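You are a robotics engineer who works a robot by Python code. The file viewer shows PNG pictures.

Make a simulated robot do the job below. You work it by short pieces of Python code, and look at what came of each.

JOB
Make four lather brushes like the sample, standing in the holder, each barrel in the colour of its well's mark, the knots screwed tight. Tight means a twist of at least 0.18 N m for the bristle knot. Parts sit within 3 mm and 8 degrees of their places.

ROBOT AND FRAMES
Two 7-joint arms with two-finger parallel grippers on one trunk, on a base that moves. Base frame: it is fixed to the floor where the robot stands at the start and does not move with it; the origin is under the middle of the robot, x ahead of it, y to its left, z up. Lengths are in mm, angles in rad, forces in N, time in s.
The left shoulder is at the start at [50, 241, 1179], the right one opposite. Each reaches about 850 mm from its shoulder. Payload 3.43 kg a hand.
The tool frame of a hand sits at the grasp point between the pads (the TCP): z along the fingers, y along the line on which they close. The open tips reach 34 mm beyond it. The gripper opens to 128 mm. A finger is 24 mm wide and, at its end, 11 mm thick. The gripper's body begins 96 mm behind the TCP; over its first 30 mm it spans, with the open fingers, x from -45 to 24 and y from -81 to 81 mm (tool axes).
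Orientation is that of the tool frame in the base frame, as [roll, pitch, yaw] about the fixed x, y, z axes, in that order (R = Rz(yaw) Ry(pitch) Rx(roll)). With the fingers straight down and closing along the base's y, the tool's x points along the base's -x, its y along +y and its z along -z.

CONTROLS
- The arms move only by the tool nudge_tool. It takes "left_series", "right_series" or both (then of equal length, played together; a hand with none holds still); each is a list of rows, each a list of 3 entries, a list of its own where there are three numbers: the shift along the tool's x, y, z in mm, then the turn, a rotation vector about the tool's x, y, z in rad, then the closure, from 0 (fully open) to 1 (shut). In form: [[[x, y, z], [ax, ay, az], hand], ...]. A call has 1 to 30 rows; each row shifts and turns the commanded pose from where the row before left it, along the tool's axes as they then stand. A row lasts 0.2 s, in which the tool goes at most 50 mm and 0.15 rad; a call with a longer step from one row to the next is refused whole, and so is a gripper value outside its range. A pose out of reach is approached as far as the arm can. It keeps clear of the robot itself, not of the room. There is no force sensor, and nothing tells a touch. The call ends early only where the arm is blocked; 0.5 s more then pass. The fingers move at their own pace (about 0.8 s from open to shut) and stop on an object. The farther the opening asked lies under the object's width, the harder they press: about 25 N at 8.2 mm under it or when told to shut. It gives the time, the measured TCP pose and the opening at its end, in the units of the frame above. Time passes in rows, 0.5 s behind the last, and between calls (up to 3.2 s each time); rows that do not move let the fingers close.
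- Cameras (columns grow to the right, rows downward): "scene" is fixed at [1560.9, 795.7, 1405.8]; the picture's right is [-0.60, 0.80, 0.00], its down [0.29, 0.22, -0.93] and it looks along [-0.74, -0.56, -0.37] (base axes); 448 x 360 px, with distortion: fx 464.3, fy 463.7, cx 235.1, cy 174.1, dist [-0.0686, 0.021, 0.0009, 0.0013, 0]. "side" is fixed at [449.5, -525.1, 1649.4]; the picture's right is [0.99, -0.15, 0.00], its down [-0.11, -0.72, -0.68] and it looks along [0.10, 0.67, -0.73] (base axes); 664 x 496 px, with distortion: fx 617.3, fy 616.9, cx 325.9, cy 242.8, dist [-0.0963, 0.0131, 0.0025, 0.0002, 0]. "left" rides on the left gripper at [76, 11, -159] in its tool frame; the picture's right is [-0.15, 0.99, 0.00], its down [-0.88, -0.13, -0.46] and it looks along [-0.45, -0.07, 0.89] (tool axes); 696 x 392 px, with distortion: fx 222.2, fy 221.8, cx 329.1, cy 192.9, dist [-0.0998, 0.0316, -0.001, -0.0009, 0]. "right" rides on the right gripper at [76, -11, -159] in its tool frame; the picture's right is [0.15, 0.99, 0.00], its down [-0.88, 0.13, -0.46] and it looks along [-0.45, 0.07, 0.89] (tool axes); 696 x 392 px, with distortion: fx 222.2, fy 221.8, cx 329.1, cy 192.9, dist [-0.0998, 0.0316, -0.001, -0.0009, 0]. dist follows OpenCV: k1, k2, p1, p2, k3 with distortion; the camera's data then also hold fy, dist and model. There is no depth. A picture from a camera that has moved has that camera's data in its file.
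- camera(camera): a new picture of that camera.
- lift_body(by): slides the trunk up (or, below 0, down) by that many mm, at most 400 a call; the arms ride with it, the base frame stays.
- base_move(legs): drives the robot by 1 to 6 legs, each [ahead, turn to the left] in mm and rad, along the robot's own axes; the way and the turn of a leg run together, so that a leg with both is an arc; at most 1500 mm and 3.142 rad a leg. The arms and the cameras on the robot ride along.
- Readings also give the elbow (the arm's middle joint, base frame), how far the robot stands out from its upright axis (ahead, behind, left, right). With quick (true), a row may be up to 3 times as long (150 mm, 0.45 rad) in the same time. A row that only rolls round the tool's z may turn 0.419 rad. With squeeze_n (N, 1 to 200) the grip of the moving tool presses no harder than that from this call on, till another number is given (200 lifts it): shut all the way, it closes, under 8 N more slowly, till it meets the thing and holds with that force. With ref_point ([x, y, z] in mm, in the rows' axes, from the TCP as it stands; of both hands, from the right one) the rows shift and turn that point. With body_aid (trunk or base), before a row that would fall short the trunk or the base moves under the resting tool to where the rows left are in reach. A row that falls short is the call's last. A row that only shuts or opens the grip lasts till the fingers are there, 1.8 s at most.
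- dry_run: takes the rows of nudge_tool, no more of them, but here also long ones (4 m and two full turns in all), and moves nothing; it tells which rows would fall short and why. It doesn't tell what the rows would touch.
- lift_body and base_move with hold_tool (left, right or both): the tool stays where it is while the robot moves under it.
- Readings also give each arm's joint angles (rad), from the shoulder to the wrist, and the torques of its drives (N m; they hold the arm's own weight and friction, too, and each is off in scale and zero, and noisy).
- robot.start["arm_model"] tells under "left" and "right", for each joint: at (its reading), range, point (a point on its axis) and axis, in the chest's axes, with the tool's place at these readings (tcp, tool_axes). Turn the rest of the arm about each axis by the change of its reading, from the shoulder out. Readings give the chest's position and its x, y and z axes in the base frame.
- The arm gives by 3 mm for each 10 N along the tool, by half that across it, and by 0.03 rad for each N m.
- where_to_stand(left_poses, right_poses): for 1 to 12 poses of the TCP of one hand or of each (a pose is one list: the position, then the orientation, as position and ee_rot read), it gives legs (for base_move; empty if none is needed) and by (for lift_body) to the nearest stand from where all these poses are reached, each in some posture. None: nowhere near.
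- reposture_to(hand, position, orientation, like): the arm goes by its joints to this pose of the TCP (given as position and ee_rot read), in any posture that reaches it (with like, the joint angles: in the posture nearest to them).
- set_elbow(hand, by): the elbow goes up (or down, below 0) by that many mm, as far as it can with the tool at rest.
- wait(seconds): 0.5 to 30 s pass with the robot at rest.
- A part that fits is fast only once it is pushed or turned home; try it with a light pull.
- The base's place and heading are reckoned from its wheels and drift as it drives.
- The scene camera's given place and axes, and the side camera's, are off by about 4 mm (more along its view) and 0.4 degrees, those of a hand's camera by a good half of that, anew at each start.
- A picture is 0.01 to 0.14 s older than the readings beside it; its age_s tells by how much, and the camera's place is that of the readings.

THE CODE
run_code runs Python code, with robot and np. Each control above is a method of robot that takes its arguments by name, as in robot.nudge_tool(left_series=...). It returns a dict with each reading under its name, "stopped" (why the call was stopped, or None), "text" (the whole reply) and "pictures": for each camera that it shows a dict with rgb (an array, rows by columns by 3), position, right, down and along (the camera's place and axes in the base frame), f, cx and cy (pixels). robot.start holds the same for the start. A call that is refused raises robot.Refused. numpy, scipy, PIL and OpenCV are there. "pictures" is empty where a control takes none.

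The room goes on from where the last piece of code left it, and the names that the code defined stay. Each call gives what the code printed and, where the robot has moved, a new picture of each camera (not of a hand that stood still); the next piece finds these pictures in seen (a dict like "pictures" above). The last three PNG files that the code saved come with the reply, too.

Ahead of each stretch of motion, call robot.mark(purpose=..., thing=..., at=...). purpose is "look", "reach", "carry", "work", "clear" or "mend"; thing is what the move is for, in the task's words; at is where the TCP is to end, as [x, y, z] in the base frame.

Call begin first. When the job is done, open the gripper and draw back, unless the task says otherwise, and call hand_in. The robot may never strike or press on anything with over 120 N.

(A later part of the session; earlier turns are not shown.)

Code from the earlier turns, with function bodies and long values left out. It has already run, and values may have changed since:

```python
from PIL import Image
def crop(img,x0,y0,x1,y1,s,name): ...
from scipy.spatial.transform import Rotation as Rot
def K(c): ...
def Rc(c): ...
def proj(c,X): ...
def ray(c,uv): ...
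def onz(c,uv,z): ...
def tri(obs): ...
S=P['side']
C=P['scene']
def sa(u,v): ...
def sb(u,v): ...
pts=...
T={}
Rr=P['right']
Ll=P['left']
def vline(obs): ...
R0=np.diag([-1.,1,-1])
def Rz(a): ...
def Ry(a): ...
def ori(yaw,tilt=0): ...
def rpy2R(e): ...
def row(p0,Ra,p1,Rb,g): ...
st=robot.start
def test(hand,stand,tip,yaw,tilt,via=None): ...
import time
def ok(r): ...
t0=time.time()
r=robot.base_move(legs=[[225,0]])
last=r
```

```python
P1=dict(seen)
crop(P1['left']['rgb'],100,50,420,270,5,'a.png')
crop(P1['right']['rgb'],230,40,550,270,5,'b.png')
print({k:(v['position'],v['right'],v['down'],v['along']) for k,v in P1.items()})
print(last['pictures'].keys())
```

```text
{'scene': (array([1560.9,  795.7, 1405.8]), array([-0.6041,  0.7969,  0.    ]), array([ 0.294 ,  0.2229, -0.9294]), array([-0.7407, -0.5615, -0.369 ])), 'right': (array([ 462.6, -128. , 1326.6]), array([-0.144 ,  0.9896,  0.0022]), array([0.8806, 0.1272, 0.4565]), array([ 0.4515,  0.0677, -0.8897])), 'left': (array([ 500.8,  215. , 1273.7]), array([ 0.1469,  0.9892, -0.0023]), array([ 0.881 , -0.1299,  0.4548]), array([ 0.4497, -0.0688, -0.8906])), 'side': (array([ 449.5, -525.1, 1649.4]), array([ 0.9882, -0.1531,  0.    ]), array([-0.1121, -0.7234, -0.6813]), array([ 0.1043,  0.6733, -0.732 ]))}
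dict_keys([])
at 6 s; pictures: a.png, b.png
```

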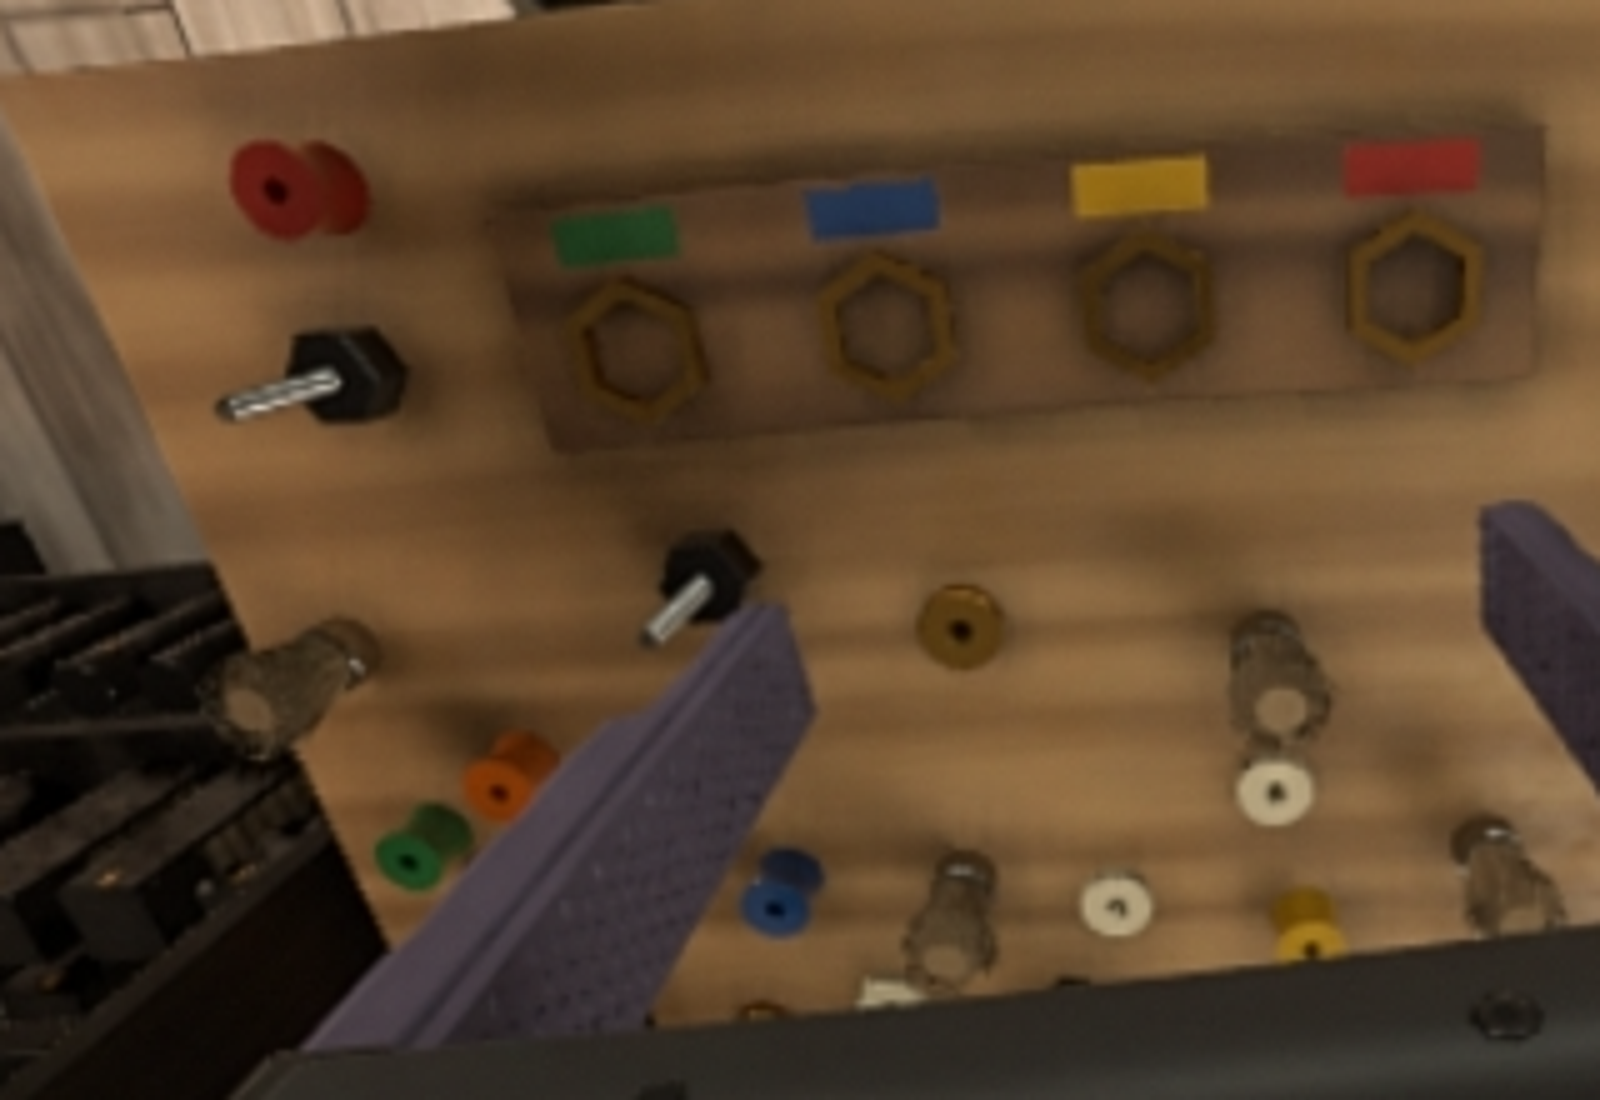

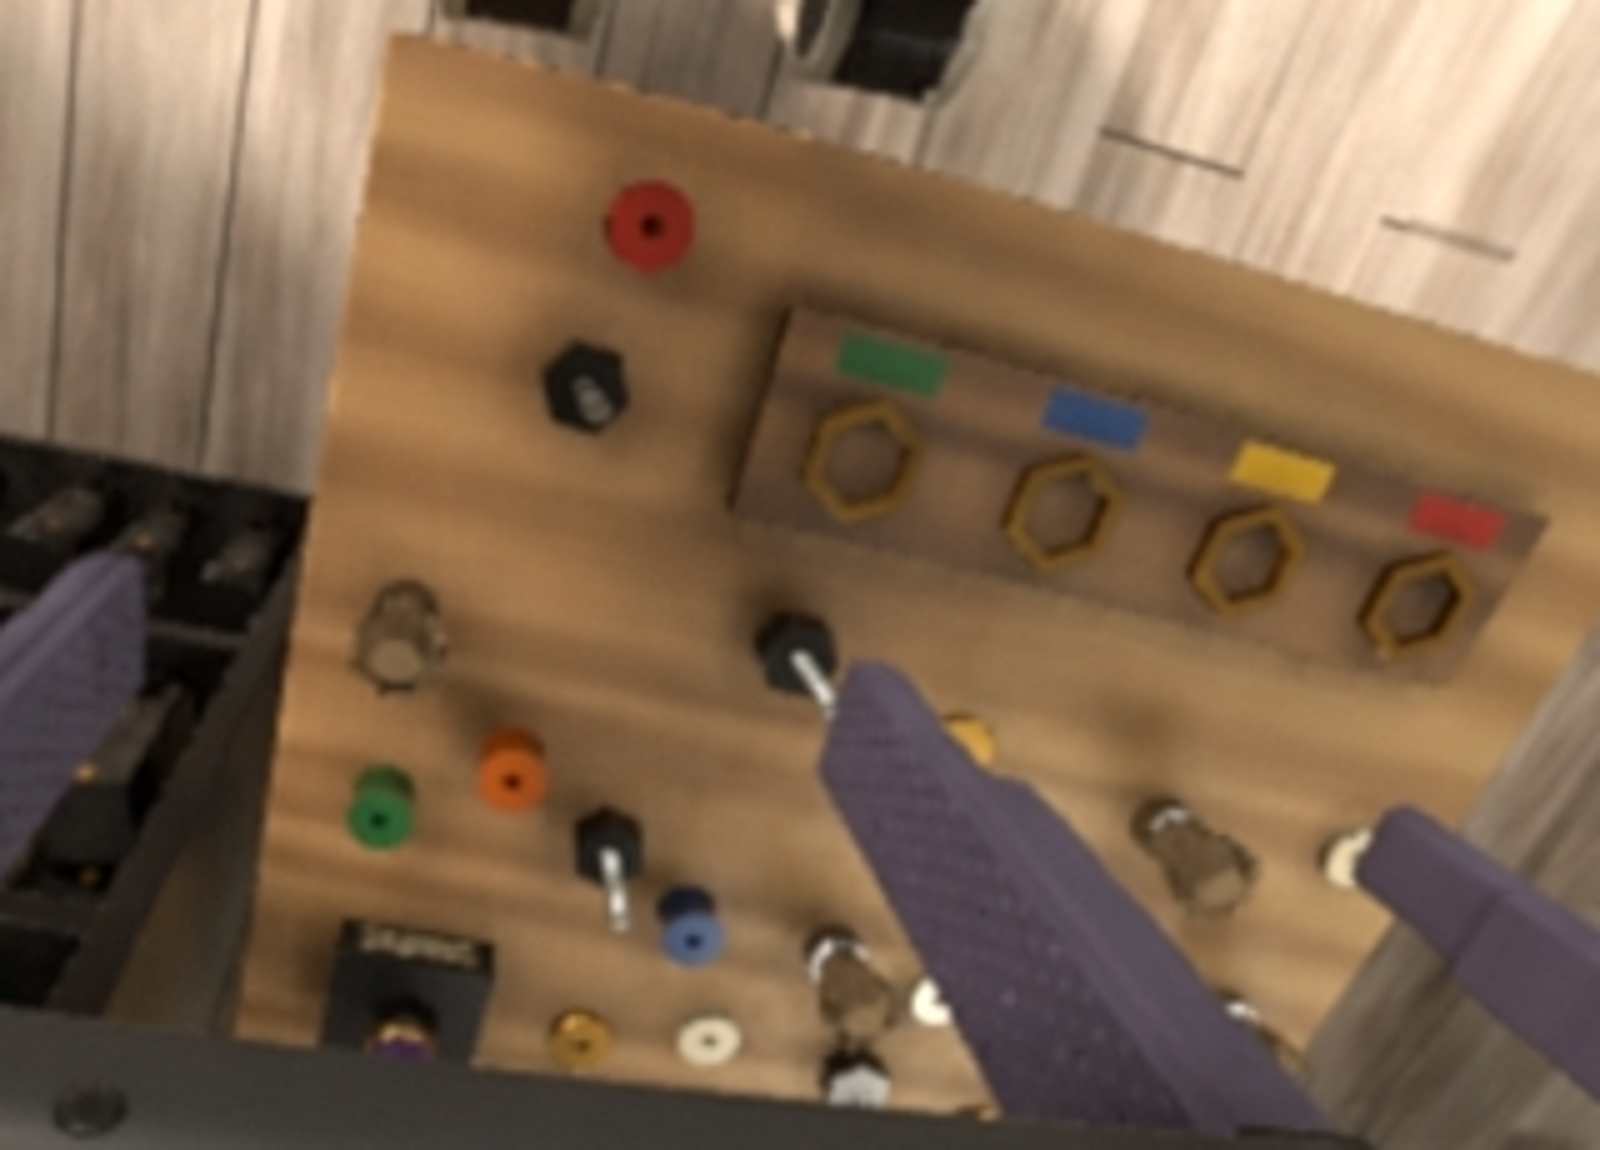

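```python
from scipy.optimize import least_squares
L1=P1['left'];R1=P1['right']
def l1(u,v): return (100+u/5-0.5,50+v/5-0.5)
def r1(u,v): return (230+u/5-0.5,40+v/5-0.5)
def l0(u,v): return (140+u/4-0.5,130+v/4-0.5)
def r0(u,v): return (270+u/5-0.5,130+v/5-0.5)
print('shelf',vline([(S,(640,200)),(S,(520,430)),(R1,r1(105,1005)),(R1,r1(245,720))]), vline([(S,(640,200)),(S,(520,430)),(L1,l1(100,975)),(L1,l1(240,830))]))
OBS=[]
for k,(a,b) in pts.items():
    OBS+= [('S',k,sa(*a),0.4),('C',k,sb(*b),0.4)]
for k,uv in dict(red=(275,189),rod4=(226,408),rod2=(648,638),brass3=(961,628),orange=(499,792),green=(408,861),blue=(775,908),white2=(1275,792),white3=(1116,906),yellow=(1311,948),knot2=(1279,708),knot4=(250,712),knot3=(944,962),wgreen=(635,349),wblue=(887,324),wyel=(1148,303),wred=(1416,286),mgreen=(617,237),mblue=(873,209),myel=(1141,186),mred=(1412,167)).items(): OBS.append(('L1',k,l1(*uv),0.4))
for k,uv in dict(red=(651,226),rod4=(596,405),orange=(512,781),green=(379,820),blue=(693,941),rod3=(620,922),brass4=(580,1043),white4=(709,1041),knot4=(396,659),knot2=(1223,884),wgreen=(861,460),wblue=(1064,512),wyel=(1249,560),wred=(1419,604),mgreen=(891,365),mblue=(1095,419),myel=(1283,472),mred=(1457,521),tabNR=(392,33)).items(): OBS.append(('R1',k,r1(*uv),0.4))
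for k,uv in dict(red=(229,231),wblue=(637,312),wyel=(811,302),wred=(987,291),mblue=(627,242),myel=(806,231),mred=(986,218)).items(): OBS.append(('L0',k,l0(*uv),0.4))
for k,uv in dict(red=(365,241),rod4=(315,413),rod2=(520,622),brass3=(642,604),wgreen=(551,405),wred=(1038,496),mred=(1069,427)).items(): OBS.append(('R0',k,r0(*uv),0.4))
for k,uv in dict(mred=(182,219),myel=(190,342),mblue=(199,482),mgreen=(210,638)).items(): OBS.append(('S',k,sa(*uv),0.4))
VIEWS={'S':S,'C':C,'L0':Ll,'R0':Rr,'L1':L1,'R1':R1}
def corr(c,d):
    # d: translation in camera axes (mm), rotation in camera axes (rad)
    M=Rc(c); M2=Rot.from_rotvec(d[3:6]).as_matrix().T@M
    o=dict(c); o['position']=np.array(c['position'])+M.T@d[:3]; o['right'],o['down'],o['along']=M2
    return o
def worldshift(c,d):
    Q=Rz(d[2]); o=dict(c); o['position']=Q@np.array(c['position'])+np.array([d[0],d[1],0])
    for k in ('right','down','along'): o[k]=Q@np.array(c[k])
    return o
grp={'white':0,'brass':1,'barrel':2,'rod':3,'well':4,'mark':5,'knot':6,'tab':7}
def gof(k):
    if k in('red','blue','green','yellow','orange'): return 'barrel'
    if k in('wred','wyel','wblue','wgreen'): return 'well'
    if k[0]=='m': return 'mark'
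    for g in grp:
        if k.startswith(g): return g
names=sorted({o[1] for o in OBS})
for k,w in zip(('mred','myel','mblue','mgreen'),('wred','wyel','wblue','wgreen')): T[k]=T[w]+[-36,2,-8]
vn=list(VIEWS)
def unpack(x):
    i=0; xy=x[:2*len(names)].reshape(-1,2); i=2*len(names); zs=x[i:i+8]; i+=8
    dv=x[i:i+6*len(vn)].reshape(-1,6); i+=6*len(vn); mo=x[i:i+12].reshape(2,6); i+=12; od=x[i:i+3]
    cams={}
    for j,v in enumerate(vn):
        c=VIEWS[v]
        if v[0]=='L': c=corr(c,mo[0])
        if v[0]=='R': c=corr(c,mo[1])
        c=corr(c,dv[j])
        if v in('S','C','L0','R0'): c=worldshift(c,od)
        cams[v]=c
    return {k:np.r_[xy[j],zs[grp[gof(k)]]] for j,k in enumerate(names)},zs,dv,mo,od,cams
def res(x):
    X,zs,dv,mo,od,cams=unpack(x)
    r=[(proj(cams[v],X[k])[0]-uv)/s for v,k,uv,s in OBS]
    for j,v in enumerate(vn):
        r.append(dv[j]/(np.array([3,3,5,.005,.005,.005]) if v in 'SC' else np.array([.9]*3+[.0015]*3)))
    r.append((mo/np.array([1.7,1.7,2.5,.003,.003,.003])).ravel()); r.append(od/np.array([2,2,.004]))
    return np.concatenate(r)
x0=np.r_[np.array([T[k][:2] for k in names]).ravel(),[876,876,895,942,888,880,928,865],np.zeros(6*len(vn)+15)]
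sol=least_squares(res,x0,loss='soft_l1',x_scale='jac')
X,zs,dv,mo,od,cams=unpack(sol.x)
np.set_printoptions(precision=4,suppress=True,linewidth=150)
print(dict(zip(grp,np.round(zs,1)))); print(dv);print(mo);print(od)
for k in names: print(k,np.round(X[k],1),[(v,tuple(np.round(proj(cams[v],X[kk])[0]-uv,1))) for v,kk,uv,s in OBS if kk==k and np.abs(proj(cams[v],X[kk])[0]-uv).max()>0.6])
```

```text
shelf [ 735.71651373 -229.24671024] [ 714.76686419 -250.80822616]
{'white': np.float64(871.5), 'brass': np.float64(870.6), 'barrel': np.float64(888.4), 'rod': np.float64(935.2), 'well': np.float64(882.5), 'mark': np.float64(876.0), 'knot': np.float64(922.5), 'tab': np.float64(859.5)}
[[-0.0015 -0.0983  0.4819  0.0015 -0.0016  0.0033]
 [ 0.2687  1.9478  0.1744 -0.0045  0.0011 -0.002 ]
 [-0.404   0.0755 -0.0663 -0.0001 -0.0006 -0.    ]
 [ 0.4666 -0.0023  0.0809  0.      0.0007  0.0002]
 [ 0.2228 -0.0264 -0.0865  0.0002  0.0006 -0.0002]
 [-0.3632  0.0255 -0.0547  0.0002 -0.0012 -0.0002]]
[[-0.5734  0.1764 -1.3302  0.0006  0.0001 -0.0011]
 [ 0.2797  0.0829  0.2025  0.001  -0.0016  0.0003]]
[-0.0775  0.5671 -0.0008]
blue [764.4  11.  888.4] []
brass1 [898.6 319.1 870.6] []
brass2 [889.9 209.7 870.6] []
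brass3 [655.  116.4 870.6] []
brass4 [851.5 -28.1 870.6] []
green [ 719.2 -145.6  888.4] []
knot1 [791.1 322.7 922.5] []
knot2 [680.9 234.6 922.5] []
knot3 [776.3  90.3 922.5] []
knot4 [ 626.7 -145.6  922.5] []
mblue [499.4 121.2 876. ] []
mgreen [493.2  32.  876. ] []
mred [512.3 300.  876. ] []
myel [506.1 210.7 876. ] []
orange [690.8 -88.9 888.4] []
red [458.7 -72.6 888.4] []
rod1 [856.1 125.4 935.2] []
rod2 [617.6  25.8 935.2] [('R0', (np.float64(-0.1), np.float64(-0.7)))]
rod3 [727.3 -36.5 935.2] []
rod4 [519.9 -85.9 935.2] [('R1', (np.float64(0.0), np.float64(1.0)))]
tabFL [993.9 377.4 859.5] []
tabNL [449.5 417.9 859.5] []
tabNR [ 407.3 -175.   859.5] [('C', (np.float64(-0.6), np.float64(0.3)))]
wblue [536.8 118.7 882.5] []
wgreen [530.4  28.8 882.5] []
white1 [682.6 346.5 871.5] []
white2 [746.4 232.1 871.5] []
white3 [795.6 156.  871.5] []
white4 [840.   39.8 871.5] []
wred [550.1 297.4 882.5] []
wyel [543.5 207.9 882.5] []
yellow [819.1 239.5 888.4] []
at 6 s; pictures: none, as the robot has not moved
```

```python
from scipy.ndimage import map_coordinates, gaussian_filter
from scipy.spatial import ConvexHull
from PIL import ImageDraw
ZT=860.0
W={k:v.copy() for k,v in X.items()}
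CAM=dict(cams)
def circ(c,r,n=48,R=np.eye(3),a0=0,a1=2*np.pi):
    a=np.linspace(a0,a1,n,endpoint=False); return np.array(c)+np.c_[r*np.cos(a),r*np.sin(a),0*a]@R.T
def hexv(c,af,yaw,R=np.eye(3)):
    a=yaw+np.arange(6)*np.pi/3; r=af/np.sqrt(3); return np.array(c)+np.c_[r*np.cos(a),r*np.sin(a),0*a]@R.T
def segs_pts(cam,V,pairs,n=8,m=0.15):
    # points and tangents along 3D segments
    ps=[];ts=[]
    t=np.linspace(m,1-m,n)[:,None]
    for i,j in pairs:
        Q=V[i]+(V[j]-V[i])*t; p=proj(cam,Q); q=proj(cam,Q+(V[j]-V[i])*1e-3)
        ps.append(p);ts.append(q-p)
    p=np.vstack(ps);t=np.vstack(ts);t/=np.linalg.norm(t,axis=1,keepdims=True)+1e-12
    return p,np.c_[t[:,1],-t[:,0]]
def circ_pts(cam,c,r,n=48,R=np.eye(3),a0=0,a1=2*np.pi):
    p=proj(cam,circ(c,r,n,R,a0,a1));q=proj(cam,circ(c,r,n,R,a0+1e-3,a1+1e-3));t=q-p;t/=np.linalg.norm(t,axis=1,keepdims=True)
    return p,np.c_[t[:,1],-t[:,0]]
def hullpairs(cam,V):
    h=ConvexHull(proj(cam,V)).vertices; return [(h[i],h[(i+1)%len(h)]) for i in range(len(h))]
def find_edges(img,p,n,w=2.5,wts=None,sign=0):
    s=np.arange(-w-1,w+1.001,0.1)
    t=np.c_[-n[:,1],n[:,0]]
    prof=0
    for o in (-0.6,0,0.6):
        Q=p[:,None,:]+n[:,None,:]*s[None,:,None]+o*t[:,None,:]
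        prof=prof+np.stack([map_coordinates(img[...,ch],[Q[...,1],Q[...,0]],order=3,mode='nearest',prefilter=False) for ch in range(3)],-1)/3
    g=(prof[:,10:]-prof[:,:-10]); sc=s[5:-5]
    if wts is None: m=np.linalg.norm(g,axis=2)
    else:
        m=g@np.array(wts,float); m=np.abs(m) if sign==0 else np.maximum(m*sign,0)
    mw=m*np.exp(-0.5*(sc/(w*1.2))**2)
    i=mw.argmax(1); out=np.zeros(len(p));st_=np.zeros(len(p))
    for k in range(len(p)):
        j=i[k]
        while 0<j<len(sc)-1 and (m[k,j+1]>m[k,j] or m[k,j-1]>m[k,j]): j+= 1 if m[k,j+1]>m[k,j-1] else -1
        out[k]=sc[j]; st_[k]=m[k,j] if 0<j<len(sc)-1 else 0
    return out,st_
def fit(model,x0,imgs,free=None,ws=(2.5,1.5,1.0,1.0),minst=6,prior=None,scale=0.25):
    # model(x,xref)-> list of (imgkey, p, n, opts)
    x=np.array(x0,float); free=list(range(len(x))) if free is None else free
    for w in ws:
        xr=x.copy(); M=model(x,xr); tg=[]
        for key,p,n,o in M:
            d,s_=find_edges(imgs[key],p,n,w,o.get('wts'),o.get('sign',0))
            wt=np.clip(s_/25,0,1)*(s_>minst)*o.get('mask',1)*o.get('w',1)
            tg.append((p+n*d[:,None],n,wt))
        def f(z):
            y=x.copy();y[free]=z
            r=[(((p-q)*n0).sum(1))*wt for (key,p,n,o),(q,n0,wt) in zip(model(y,xr),tg)]
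            if prior is not None: r.append(prior(y))
            return np.concatenate(r)
        so=least_squares(f,x[free],loss='cauchy',f_scale=scale,x_scale='jac'); x[free]=so.x
    r=so.fun; nz=r[r!=0]
    return x,dict(rms=float(np.median(np.abs(nz))*1.48) if len(nz) else None,n=len(nz),tg=tg,M=model(x,xr))
def fimg(c): return np.asarray(c['rgb']).astype(float)
def overlay(c,ptsets,box=None,s=10,pad=14,gain=1.0):
    allp=np.vstack([p for p,col in ptsets])
    if box is None: box=(int(allp[:,0].min()-pad),int(allp[:,1].min()-pad),int(allp[:,0].max()+pad),int(allp[:,1].max()+pad))
    x0,y0,x1,y1=box
    a=np.asarray(c['rgb']).astype(float)
    if gain!=1: a=255*(a/255)**(1/gain)
    im=Image.fromarray(a.astype(np.uint8)).crop(box).resize((int((x1-x0)*s),int((y1-y0)*s)),Image.BICUBIC); d=ImageDraw.Draw(im)
    for p,col in ptsets:
        for u,v in p:
            a=(u+0.5-x0)*s;b=(v+0.5-y0)*s; d.ellipse((a-1.3,b-1.3,a+1.3,b+1.3),fill=col)
    return im
def sheet(ims,name,cols=4):
    w=max(i.width for i in ims);h=max(i.height for i in ims);rows=(len(ims)+cols-1)//cols
    o=Image.new('RGB',(w*min(cols,len(ims)),h*rows))
    for k,i in enumerate(ims): o.paste(i,((k%cols)*w,(k//cols)*h))
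    o.save(name)
IM={k:fimg(c) for k,c in CAM.items()}
def hexmodel(keys,cams):
    def m(x,xr):
        out=[]
        for k in keys:
            V=lambda x:np.vstack([hexv([x[0],x[1],x[5]],x[3],x[2]),hexv([x[0],x[1],x[5]+x[4]],x[3],x[2])])
            p,n=segs_pts(cams[k],V(x),hullpairs(cams[k],V(xr)),5)
            out.append((k,p,n,dict(wts=[.6,.4,0],sign=1)))
        return out
    return m
HEX={};ims=[]
for k,keys in dict(rod1=['S','C'],rod2=['S','C','L1','R1','L0'],rod3=['S','R1'],rod4=['S','C','L1','R1']).items():
    best=None
    for y0 in (0,20,40):
        x,inf=fit(hexmodel(keys,CAM),[W[k][0],W[k][1],np.radians(y0),32,20,ZT],IM,free=[0,1,2,3,4])
        if best is None or inf['rms']<best[1]['rms']: best=(x,inf)
    x,inf=best;HEX[k]=x;print(k,x[:2],np.degrees(x[2])%60,x[3:],inf['rms'],inf['n'])
    for key,p,n,o in inf['M']:
        if key!='C': ims.append(overlay(CAM[key],[(p,'red')],s=8,pad=8))
sheet(ims,'a.png')
```

```text
rod1 [857.033  126.2388] 12.308876390271724 [ 30.5571  23.0506 860.    ] 0.30084447586398333 71
rod2 [618.0711  25.8271] 27.493055448001346 [ 29.9098  23.3733 860.    ] 0.37039493531727374 190
rod3 [728.3988 -36.3559] 10.96989555192747 [ 30.9533  21.2428 860.    ] 0.14688123149608193 75
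rod4 [520.7846 -85.4729] 20.381980475839033 [ 30.4337  22.6016 860.    ] 0.30361541541430925 157
at 6 s; pictures: a.png
```

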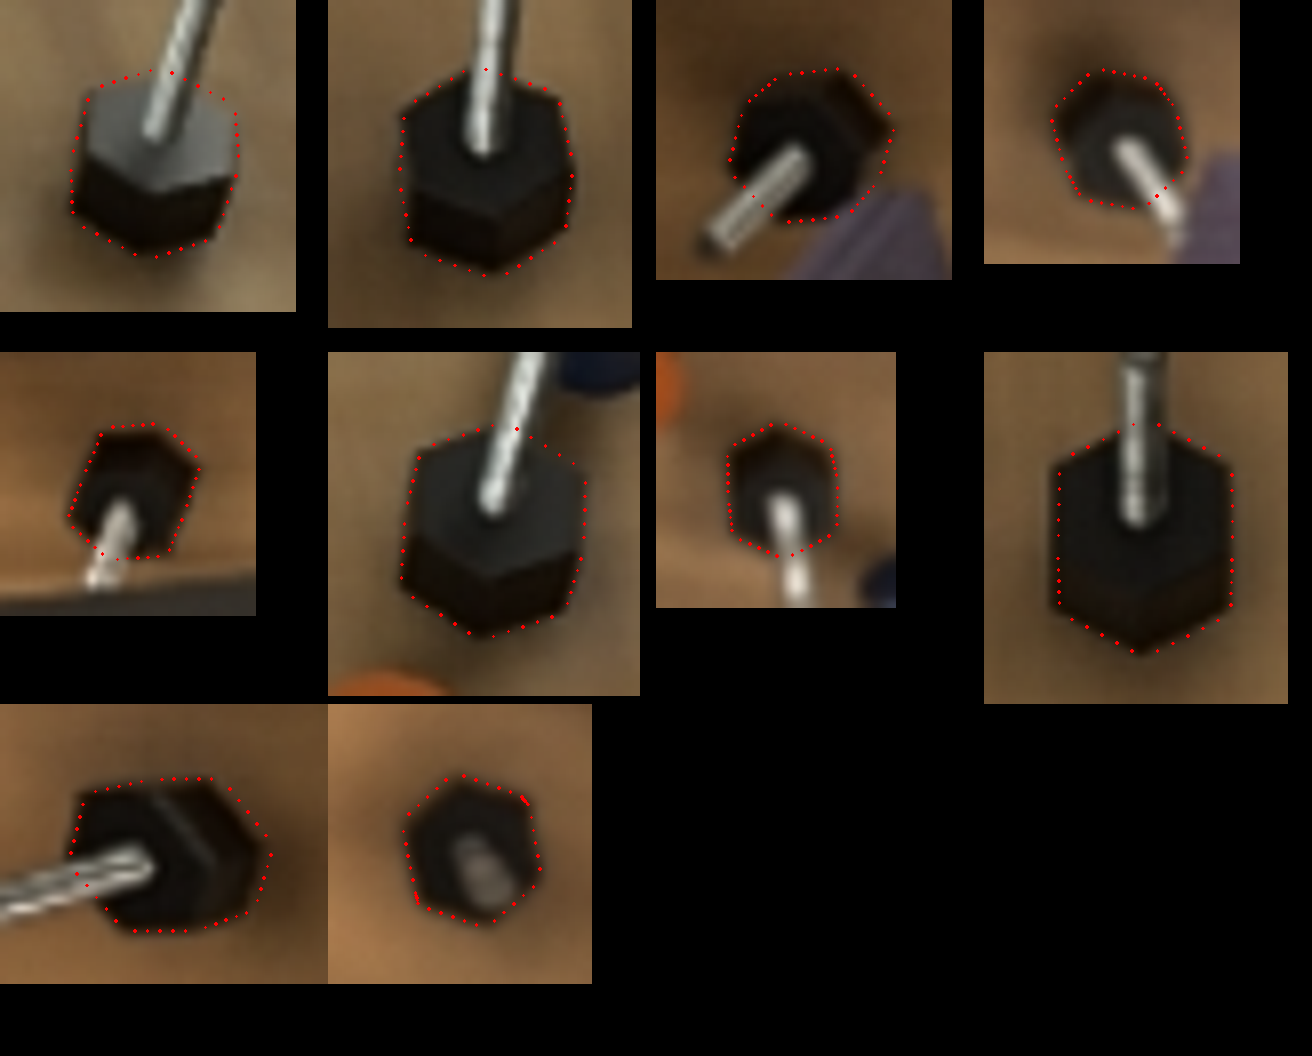

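```python
ims=[]
ya=np.radians(-4.2)
def loop(n=6,o=0): return [(o+i,o+(i+1)%n) for i in range(n)]
for key,k in [('S','wgreen'),('S','wblue'),('L0','wred'),('R0','wgreen'),('L1','wred'),('L1','wblue')]:
    c=CAM[key]
    ims.append(overlay(c,[(segs_pts(c,hexv(W[k],33,ya),loop(),4,0)[0],'red'),(segs_pts(c,hexv(W[k],43,ya),loop(),4,0)[0],'cyan')],s=11,pad=5,gain=1.5))
sheet(ims,'a.png',3)
ims=[]
for key,k,r_,h in [('S','brass4',16.5,10),('S','brass3',16.5,10),('C','brass1',16.5,10),('C','brass2',16.5,10),('S','white4',16.5,11),('C','white1',16.5,11),('S','green',15.5,28),('C','yellow',15.5,28),('L1','red',15.5,28)]:
    c=CAM[key];p=W[k]
    ims.append(overlay(c,[(proj(c,circ([p[0],p[1],ZT+h],r_,24)),'red'),(proj(c,circ([p[0],p[1],ZT],r_,24)),'cyan'),(proj(c,circ([p[0],p[1],ZT+h],4.75,12)),'red')],s=13,pad=4,gain=1.3))
sheet(ims,'b.png',3)
ims=[]
for key,k in [('S','knot4'),('S','knot3'),('C','knot1'),('C','knot3'),('L1','knot2'),('L1','knot4')]:
    c=CAM[key];p=W[k]
    ims.append(overlay(c,[(proj(c,circ([p[0],p[1],ZT+16],14,24)),'red'),(proj(c,circ([p[0],p[1],ZT],14,24)),'cyan'),(proj(c,circ([p[0],p[1],ZT+62],9,12)),'red')],s=12,pad=8,gain=1.3))
sheet(ims,'c.png',3)
```

```text
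at 6 s; pictures: a.png, b.png, c.png
```

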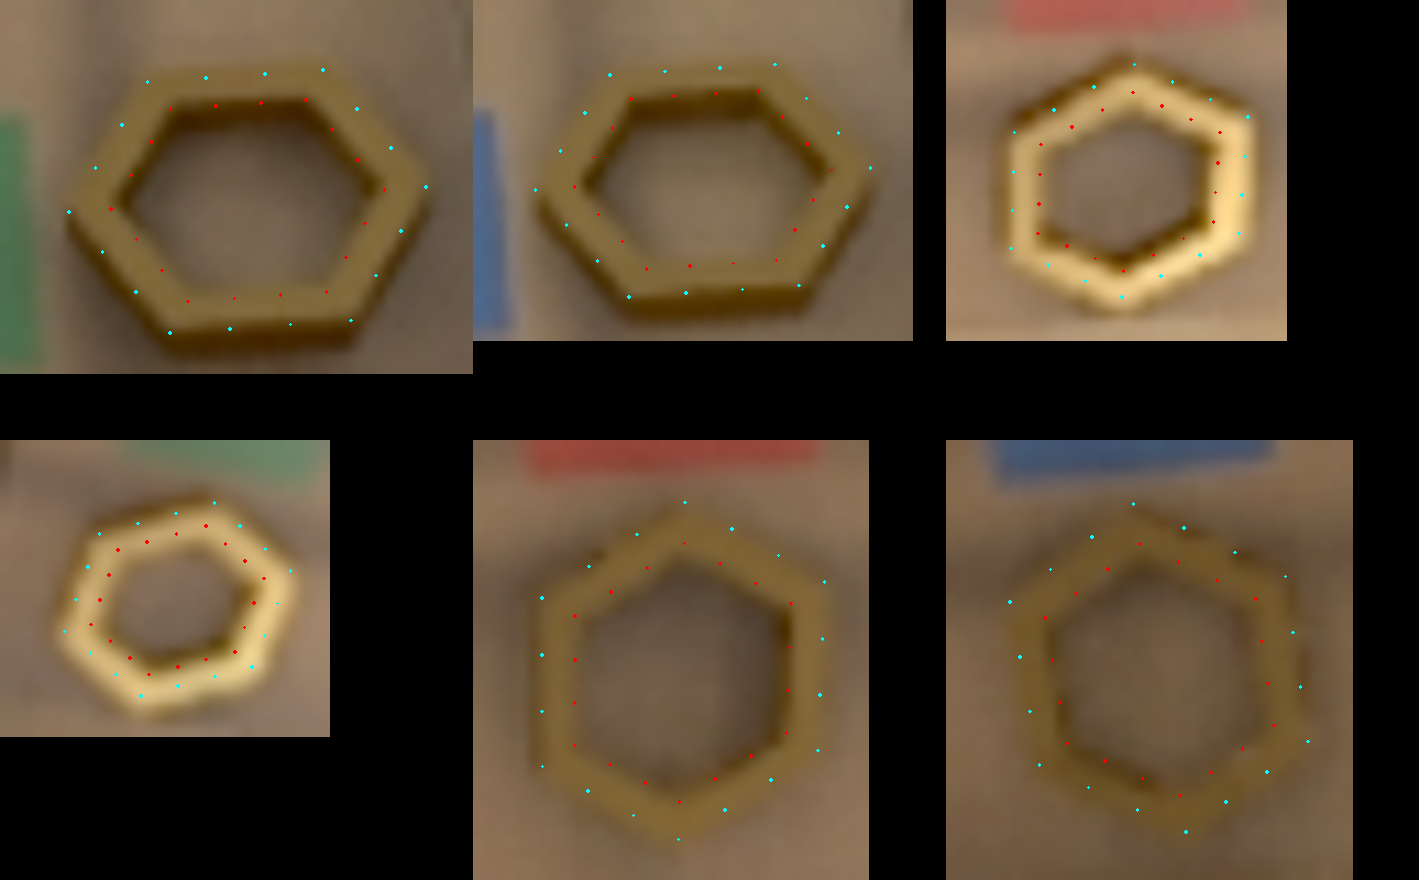

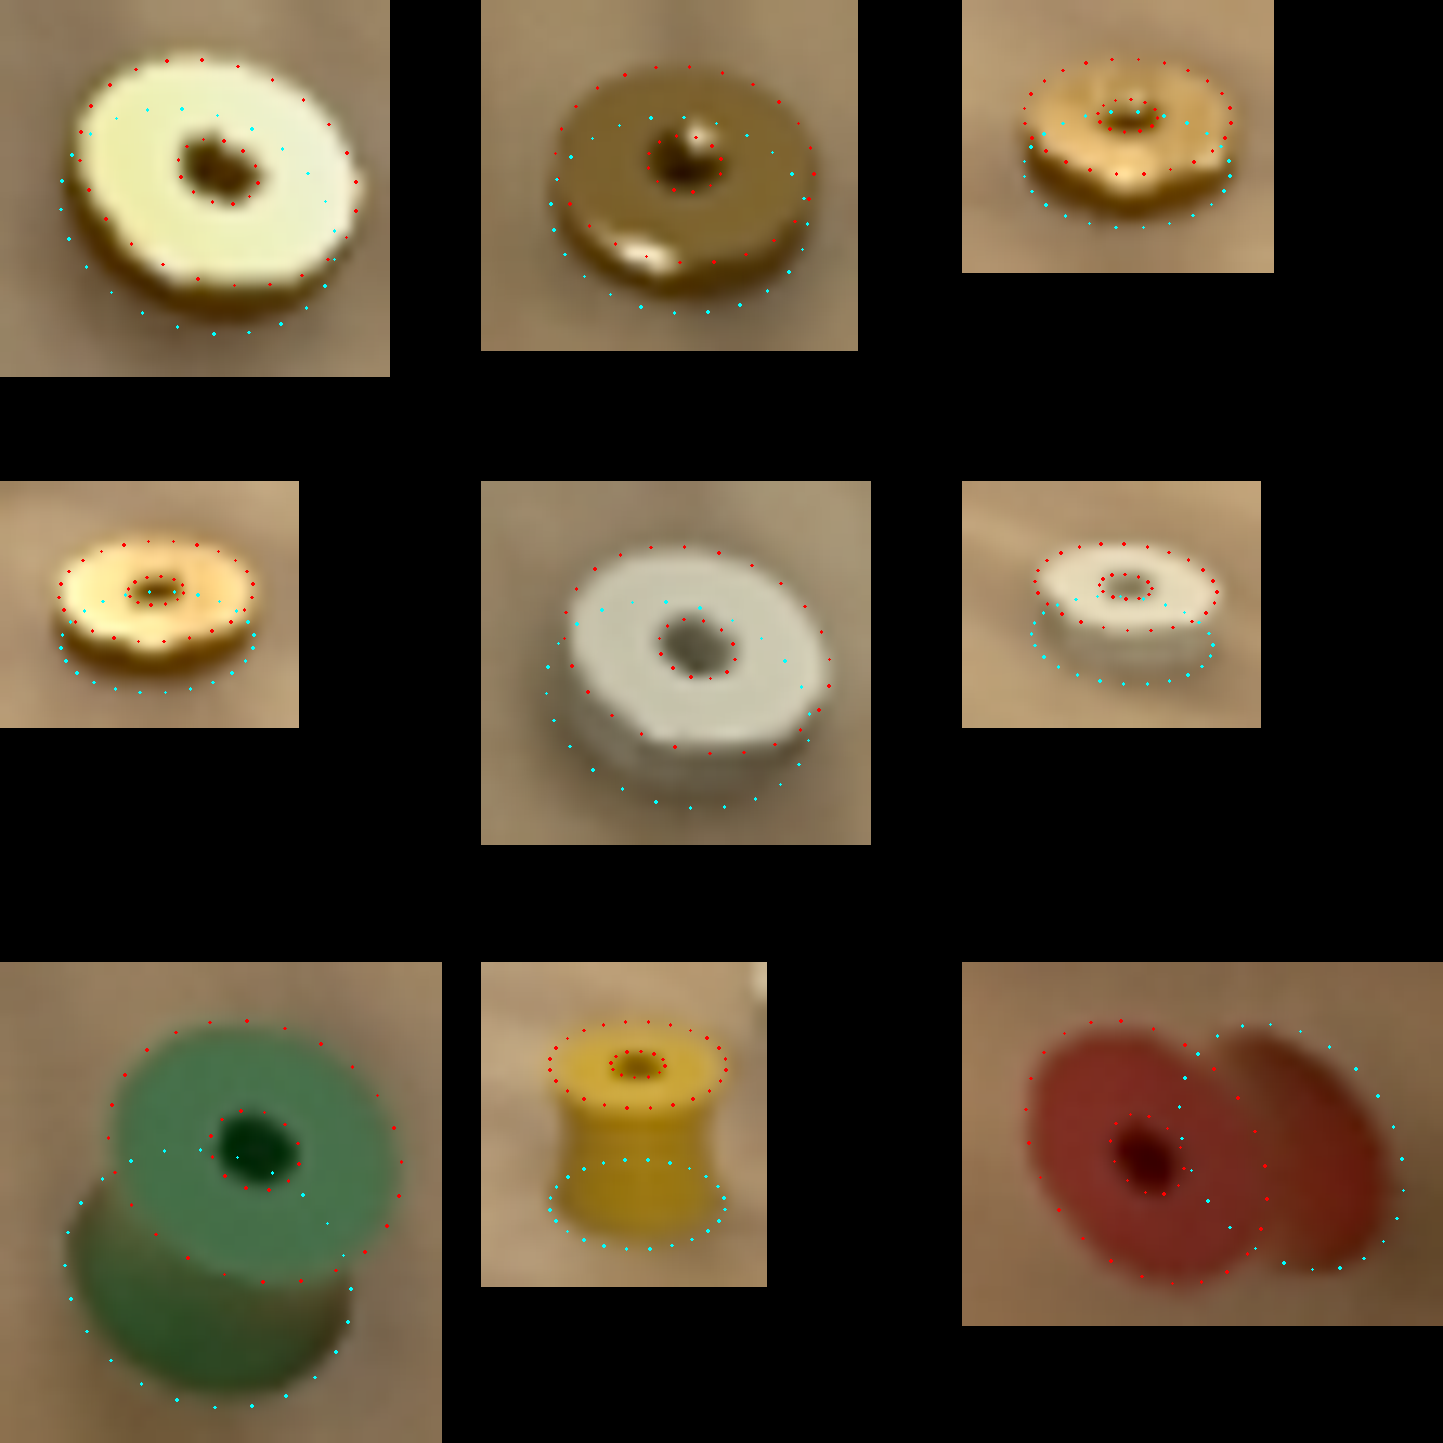

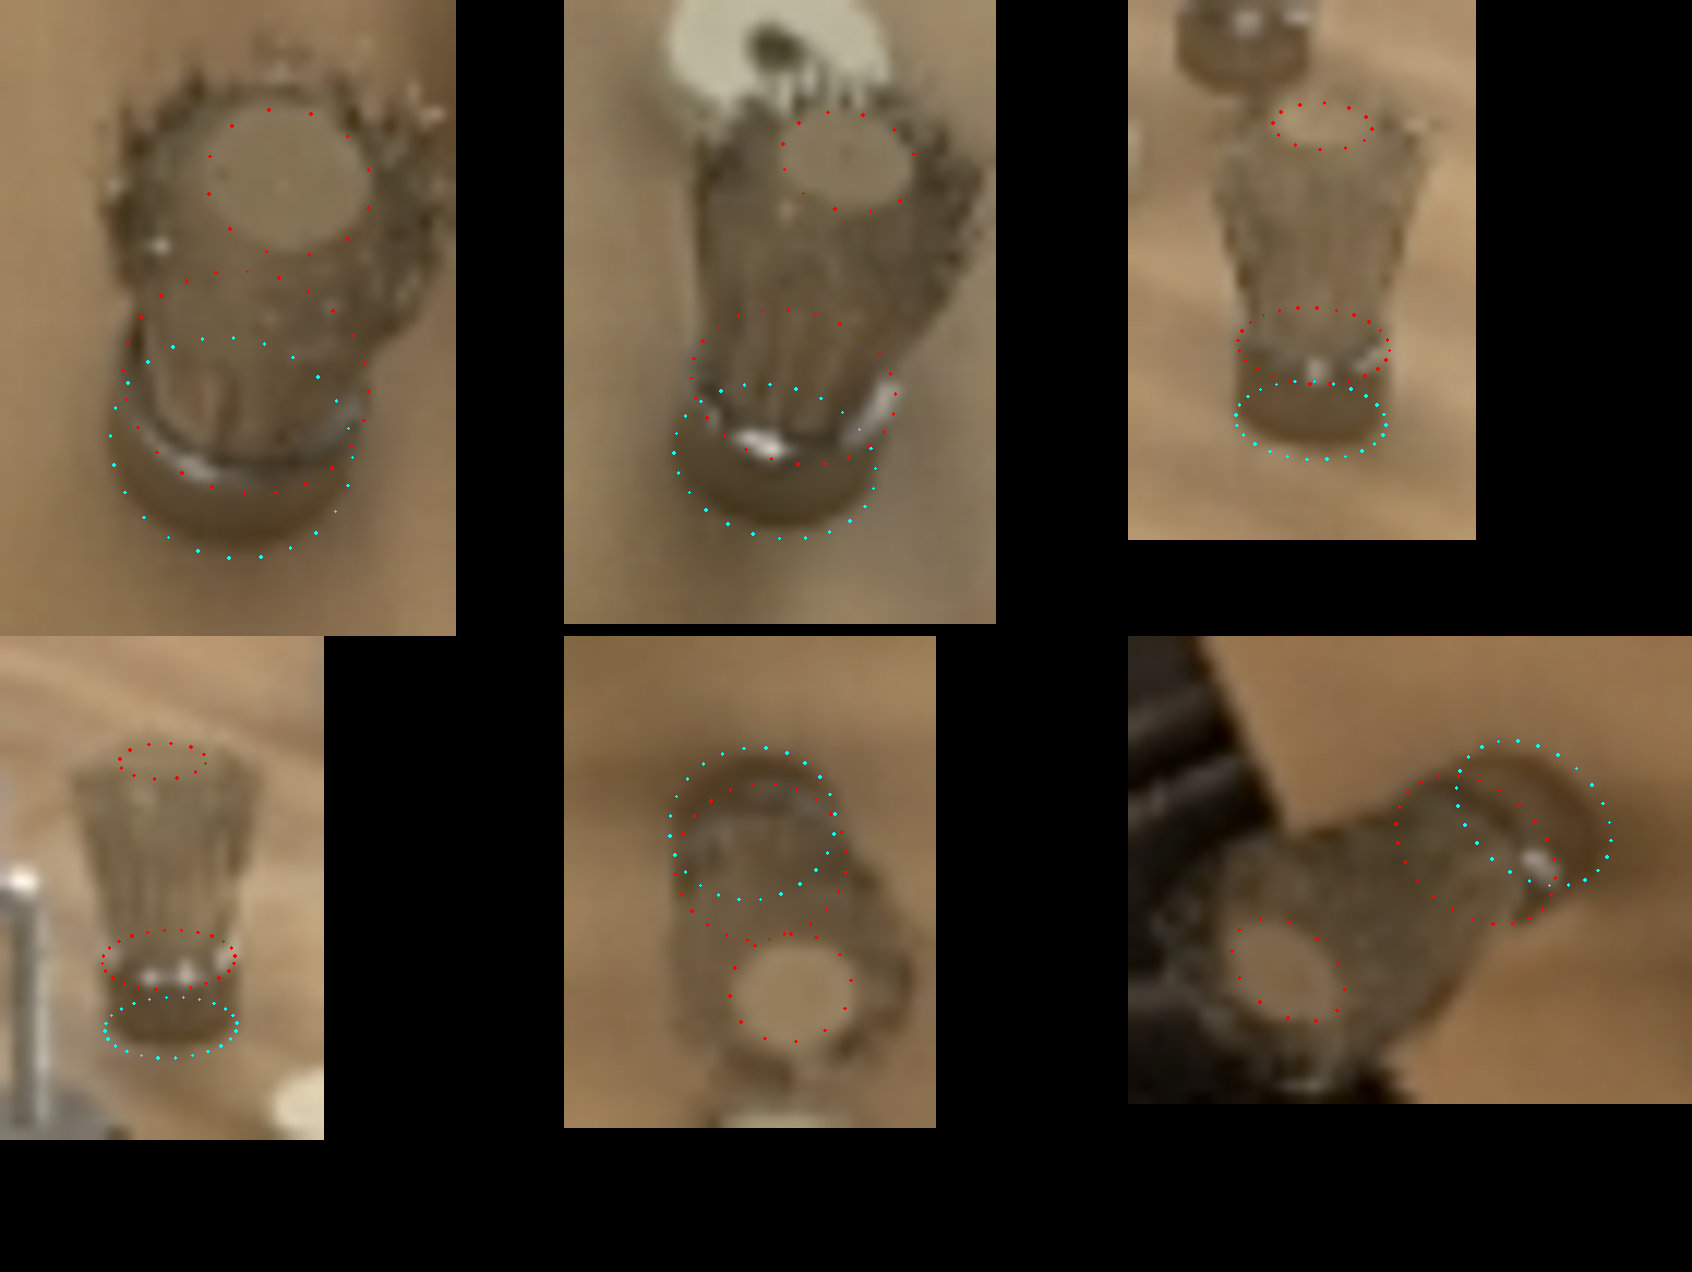

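```python
ZT=862.0
LOG=[]
def G(gap): return float(np.clip(1-gap/128.,0,1))
CMD={'left':dict(p=np.array([576.6,204.3,1113.5]),R=rpy2R([-3.1400,-0.0005,3.1415]),g=0.0,q=np.array([0.,0.])),
     'right':dict(p=np.array([539.,-117.,1168.3]),R=rpy2R([3.141,0.001,3.141]),g=0.0,q=np.array([0.,0.]))}
def plan(hand,wps,v=42.,w=0.125,rad=30.,ease=2.0,nrows=None):
    """wps: list of (p,yaw,tilt) for the TCP; returns list of (p,R,frac)"""
    c=CMD[hand]
    Q=[np.r_[c['p'],c['q']]]+[np.r_[np.array(p,float),y,t] for p,y,t in wps]
    D=[Q[0]]
    for i in range(1,len(Q)):
        a,b=Q[i-1],Q[i]
        if i<len(Q)-1:
            n=Q[i+1]; la=np.linalg.norm((b-a)[:3])+1e-6; lb=np.linalg.norm((n-b)[:3])+1e-6
            r_=rad[i-1] if hasattr(rad,'__len__') else rad
            s=b+(a-b)*min(r_/la,0.5 if i>1 else 0.9); e=b+(n-b)*min(r_/lb,0.5 if i<len(Q)-2 else 0.9)
            st0=D[-1].copy()
            D+= [st0+(s-st0)*t for t in np.linspace(0,1,40)[1:]]
            D+= [(1-t)**2*s+2*t*(1-t)*b+t*t*e for t in np.linspace(0,1,30)[1:]]
        else:
            st0=D[-1].copy(); D+=[st0+(b-st0)*t for t in np.linspace(0,1,40)[1:]]
    D=np.array(D); d=np.diff(D,axis=0)
    ds=np.maximum(np.linalg.norm(d[:,:3],axis=1)/v,np.radians(np.linalg.norm(d[:,3:],axis=1))/w)+1e-9
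    s=np.r_[0,np.cumsum(ds)]; Ltot=s[-1]
    e=min(ease,max(np.sqrt(Ltot*ease),1e-3)); n=max(int(np.ceil(max(Ltot+e,2*e if Ltot>0.3 else 1))),1)
    if nrows: n=max(n,nrows)
    tt=np.linspace(0,1,400); ee=min(e/n,0.5); vv=np.minimum(1,np.minimum(tt,1-tt)/ee+1e-6); ss=np.cumsum(vv); ss=(ss-ss[0])/(ss[-1]-ss[0])*Ltot
    out=[]
    E0=c['R']@ori(*c['q']).T
    for k in range(1,n+1):
        sk=np.interp(k/n,tt,ss); q=np.array([np.interp(sk,s,D[:,j]) for j in range(5)])
        Ek=Rot.from_rotvec(Rot.from_matrix(E0).as_rotvec()*(1-sk/Ltot)).as_matrix()
        out.append((q[:3],Ek@ori(q[3],q[4]),q[3:]))
    return out
def torows(hand,path,gs):
    c=CMD[hand];p,R=c['p'],c['R'];rows=[]
    for (p1,R1_,q),g in zip(path,gs):
        rows.append(row(p,R,p1,R1_,g));p,R=p1,R1_
    return rows
def commit(hand,path,gs):
    CMD[hand].update(p=path[-1][0].copy(),R=path[-1][1].copy(),q=path[-1][2].copy(),g=gs[-1])
def report(r,hand='left'):
    c=CMD[hand];p=np.array(r[hand+'_position']);R=rpy2R(r[hand+'_ee_rot'])
    e=Rot.from_matrix(R@c['R'].T).as_rotvec()
    LOG.append(dict(hand=hand,cp=c['p'].copy(),cR=c['R'].copy(),p=p,R=R,j=np.array(r[hand+'_joint angles']),tq=np.array(r[hand+'_joint torques']),chest=np.array(r['chest position']),cax=np.array(r['chest axes']),gap=r[hand+'_finger_gap'],t=r['time_s']))
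    print(f"t={r['time_s']} {hand} cmd {np.round(c['p'],1)} q {np.round(c['q'],1)} err {np.round(p-c['p'],1)} rot {np.round(e,3)} gap {r[hand+'_finger_gap']} chest {r['chest position']}\n   j {r[hand+'_joint angles']} tq {r[hand+'_joint torques']} elbow {r[hand+'_elbow']}", ('STOPPED: '+str(r['stopped'])) if r['stopped'] else '')
def run(path,gs=None,hand='left',dry=False,**kw):
    global last
    if gs is None: gs=CMD[hand]['g']
    if not hasattr(gs,'__len__'): gs=[gs]*len(path)
    rows=torows(hand,path,gs)
    if dry: return robot.dry_run(**{hand+'_series':rows})['text']
    r=robot.nudge_tool(**{hand+'_series':rows},**kw); last=r
    commit(hand,path,gs); report(r,hand)
    if r['stopped']: print(r['text']); raise RuntimeError('stopped')
    return r
def tcp(tip,yaw,tilt=0,x=0.0,z=34.0):
    # TCP such that the tool point (x,0,z) lies at tip
    return np.array(tip,float)-ori(yaw,tilt)@np.array([x,0,z])
pl=plan('left',[(tcp([618,26,1000],-32.5),-32.5,0),(tcp([618,26,905],-32.5),-32.5,0)],rad=50)
pr=plan('right',[([440,-420,1060],0,0)],nrows=len(pl)-1)
print(len(pl),len(pr))
while len(pr)<len(pl): pr.append(pr[-1])
gl=[G(56)]*len(pl); gr=[0.0]*len(pr)
rl,rr=torows('left',pl,gl),torows('right',pr,gr)
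print(np.round([r_[0] for r_ in rl],1))
print(robot.dry_run(left_series=rl,right_series=rr)['text'])
```

```text
9 11
[[ -2.2  -9.3   4.1]
 [ -7.2 -27.2  12.2]
 [-12.6 -35.   16.2]
 [-16.5 -33.3  16.2]
 [-20.  -30.9  16.9]
 [-17.3 -20.9  29.3]
 [ -4.9  -5.1  39.5]
 [  0.    0.   30.2]
 [  0.    0.    9.9]]
Traceback (most recent call last):
  File "code12", line 68, in <module>
    print(robot.dry_run(left_series=rl,right_series=rr)['text'])
          ~~~~~~~~~~~~~^^^^^^^^^^^^^^^^^^^^^^^^^^^^^^^^
Refused: give rows for one hand, or as many for the one as for the other
at 6 s; pictures: none, as the robot has not moved
```

```python
pl=plan('left',[(tcp([618,26,1000],-32.5),-32.5,0),(tcp([618,26,905],-32.5),-32.5,0)],rad=50,nrows=11)
pr=plan('right',[([440,-420,1060],0,0)],nrows=11)
gl=[G(56)]*11; gr=[0.0]*11
rl,rr=torows('left',pl,gl),torows('right',pr,gr)
d=robot.dry_run(left_series=rl,right_series=rr)['text']; print(d)
if d.startswith('every'):
    robot.mark(purpose='reach',thing='handle base for the blue well',at=[618,26,939])
    last=robot.nudge_tool(left_series=rl,right_series=rr)
    commit('left',pl,gl);commit('right',pr,gr);report(last);report(last,'right')
    print(last['pictures'].keys())
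```

```text
every row is in reach
t=8.8 left cmd [618.  26. 939.] q [-32.5   0. ] err [-1.3 -0.1  1.5] rot [ 0.004 -0.001 -0.004] gap 56.6 chest [185.6, 1.6, 1177.1]
   j [1.613, 0.304, -1.625, 1.677, 1.606, -1.529, 0.801] tq [14.04, 0.42, 5.08, 0.16, -0.04, 0.02, 0.04] elbow [538.1, 315.4, 1185.1] 
t=8.8 right cmd [ 440. -420. 1060.] q [0. 0.] err [ 1.5 -1.2  1.5] rot [ 0.003 -0.001 -0.001] gap 128.0 chest [185.6, 1.6, 1177.1]
   j [1.984, 1.744, -1.464, 2.25, -1.286, 2.009, -2.576] tq [3.05, -4.37, 4.88, -0.49, -0.06, 0.17, -0.03] elbow [204.0, -549.9, 1163.1] 
dict_keys([])
at 9 s; pictures: scene, right, left, side
```

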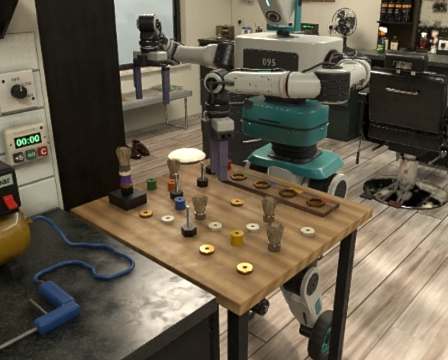

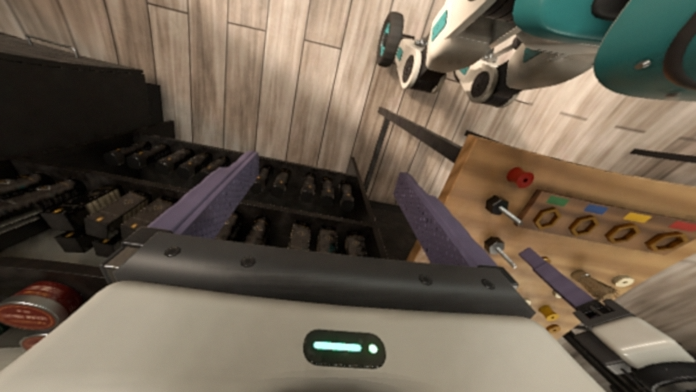

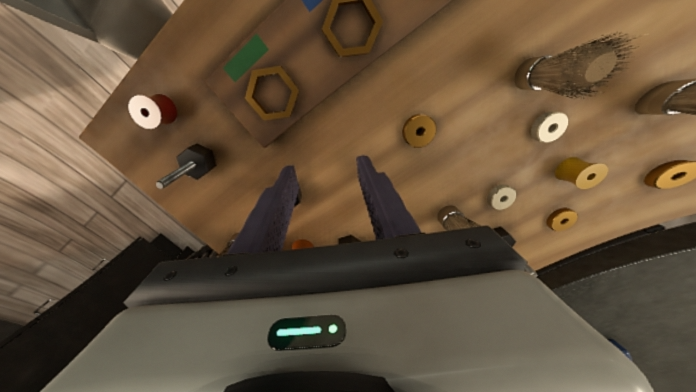

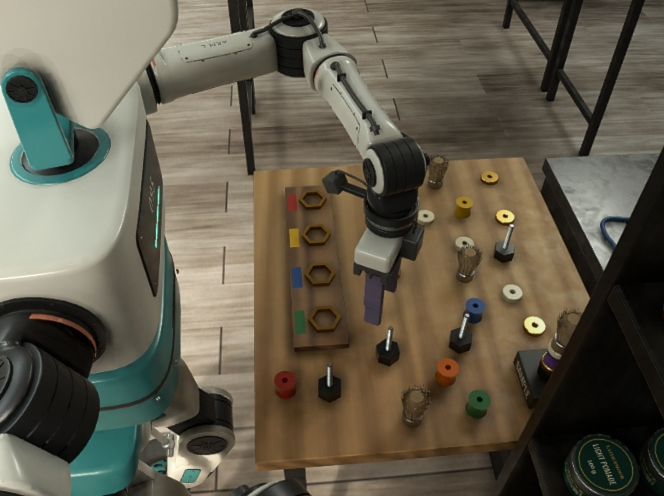

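```python
P2=dict(seen)
a=Image.fromarray(np.asarray(P2['side']['rgb']).astype(np.uint8)).crop((280,250,520,440)).resize((960,760),Image.BICUBIC)
b=Image.fromarray(np.asarray(S['rgb']).astype(np.uint8)).crop((280,250,520,440)).resize((960,760),Image.BICUBIC)
sheet([b,a],'a.png',2)
crop(P2['left']['rgb'],120,40,480,270,4,'b.png')
crop(P2['right']['rgb'],450,130,696,340,5,'c.png')
print(last['text'])
print(np.round([p for p,R,q in pl],1))
```

```text
time_s: 8.8
left_position: [616.7, 25.9, 940.5]
left_ee_rot: [3.138, -0.001, 2.57]
left_finger_gap: 56.6
left_joint angles: [1.613, 0.304, -1.625, 1.677, 1.606, -1.529, 0.801]
left_joint torques: [14.04, 0.42, 5.08, 0.16, -0.04, 0.02, 0.04]
left_elbow: [538.1, 315.4, 1185.1]
right_position: [441.5, -421.2, 1061.5]
right_ee_rot: [3.139, 0.001, 3.141]
right_finger_gap: 128.0
right_joint angles: [1.984, 1.744, -1.464, 2.25, -1.286, 2.009, -2.576]
right_joint torques: [3.05, -4.37, 4.88, -0.49, -0.06, 0.17, -0.03]
right_elbow: [204.0, -549.9, 1163.1]
left joints allow a turn about the tool's z of: [3.665, -2.094]
right joints allow a turn about the tool's z of: [5.585, -0.349]
trunk travel left (down, up): [-350.0, 51.0]
robot x, y, heading: [185.4, 0.6, -0.004]
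stands out: [486.0, 280.0, 369.0, 611.0]
chest position: [185.6, 1.6, 1177.1]
chest axes: [[1.0, -0.0018, 0.0001], [0.0018, 1.0, 0.0], [-0.0001, 0.0, 1.0]]
[[ 578.3  197.1 1110.3]
 [ 583.2  175.7 1100.8]
 [ 589.8  147.6 1088.2]
 [ 596.3  119.4 1075.6]
 [ 602.9   91.2 1063.1]
 [ 609.4   63.2 1050.2]
 [ 614.8   39.7 1030.2]
 [ 617.6   27.6 1001.5]
 [ 618.    26.   970.1]
 [ 618.    26.   946.7]
 [ 618.    26.   939. ]]
at 9 s; pictures: a.png, b.png, c.png
```

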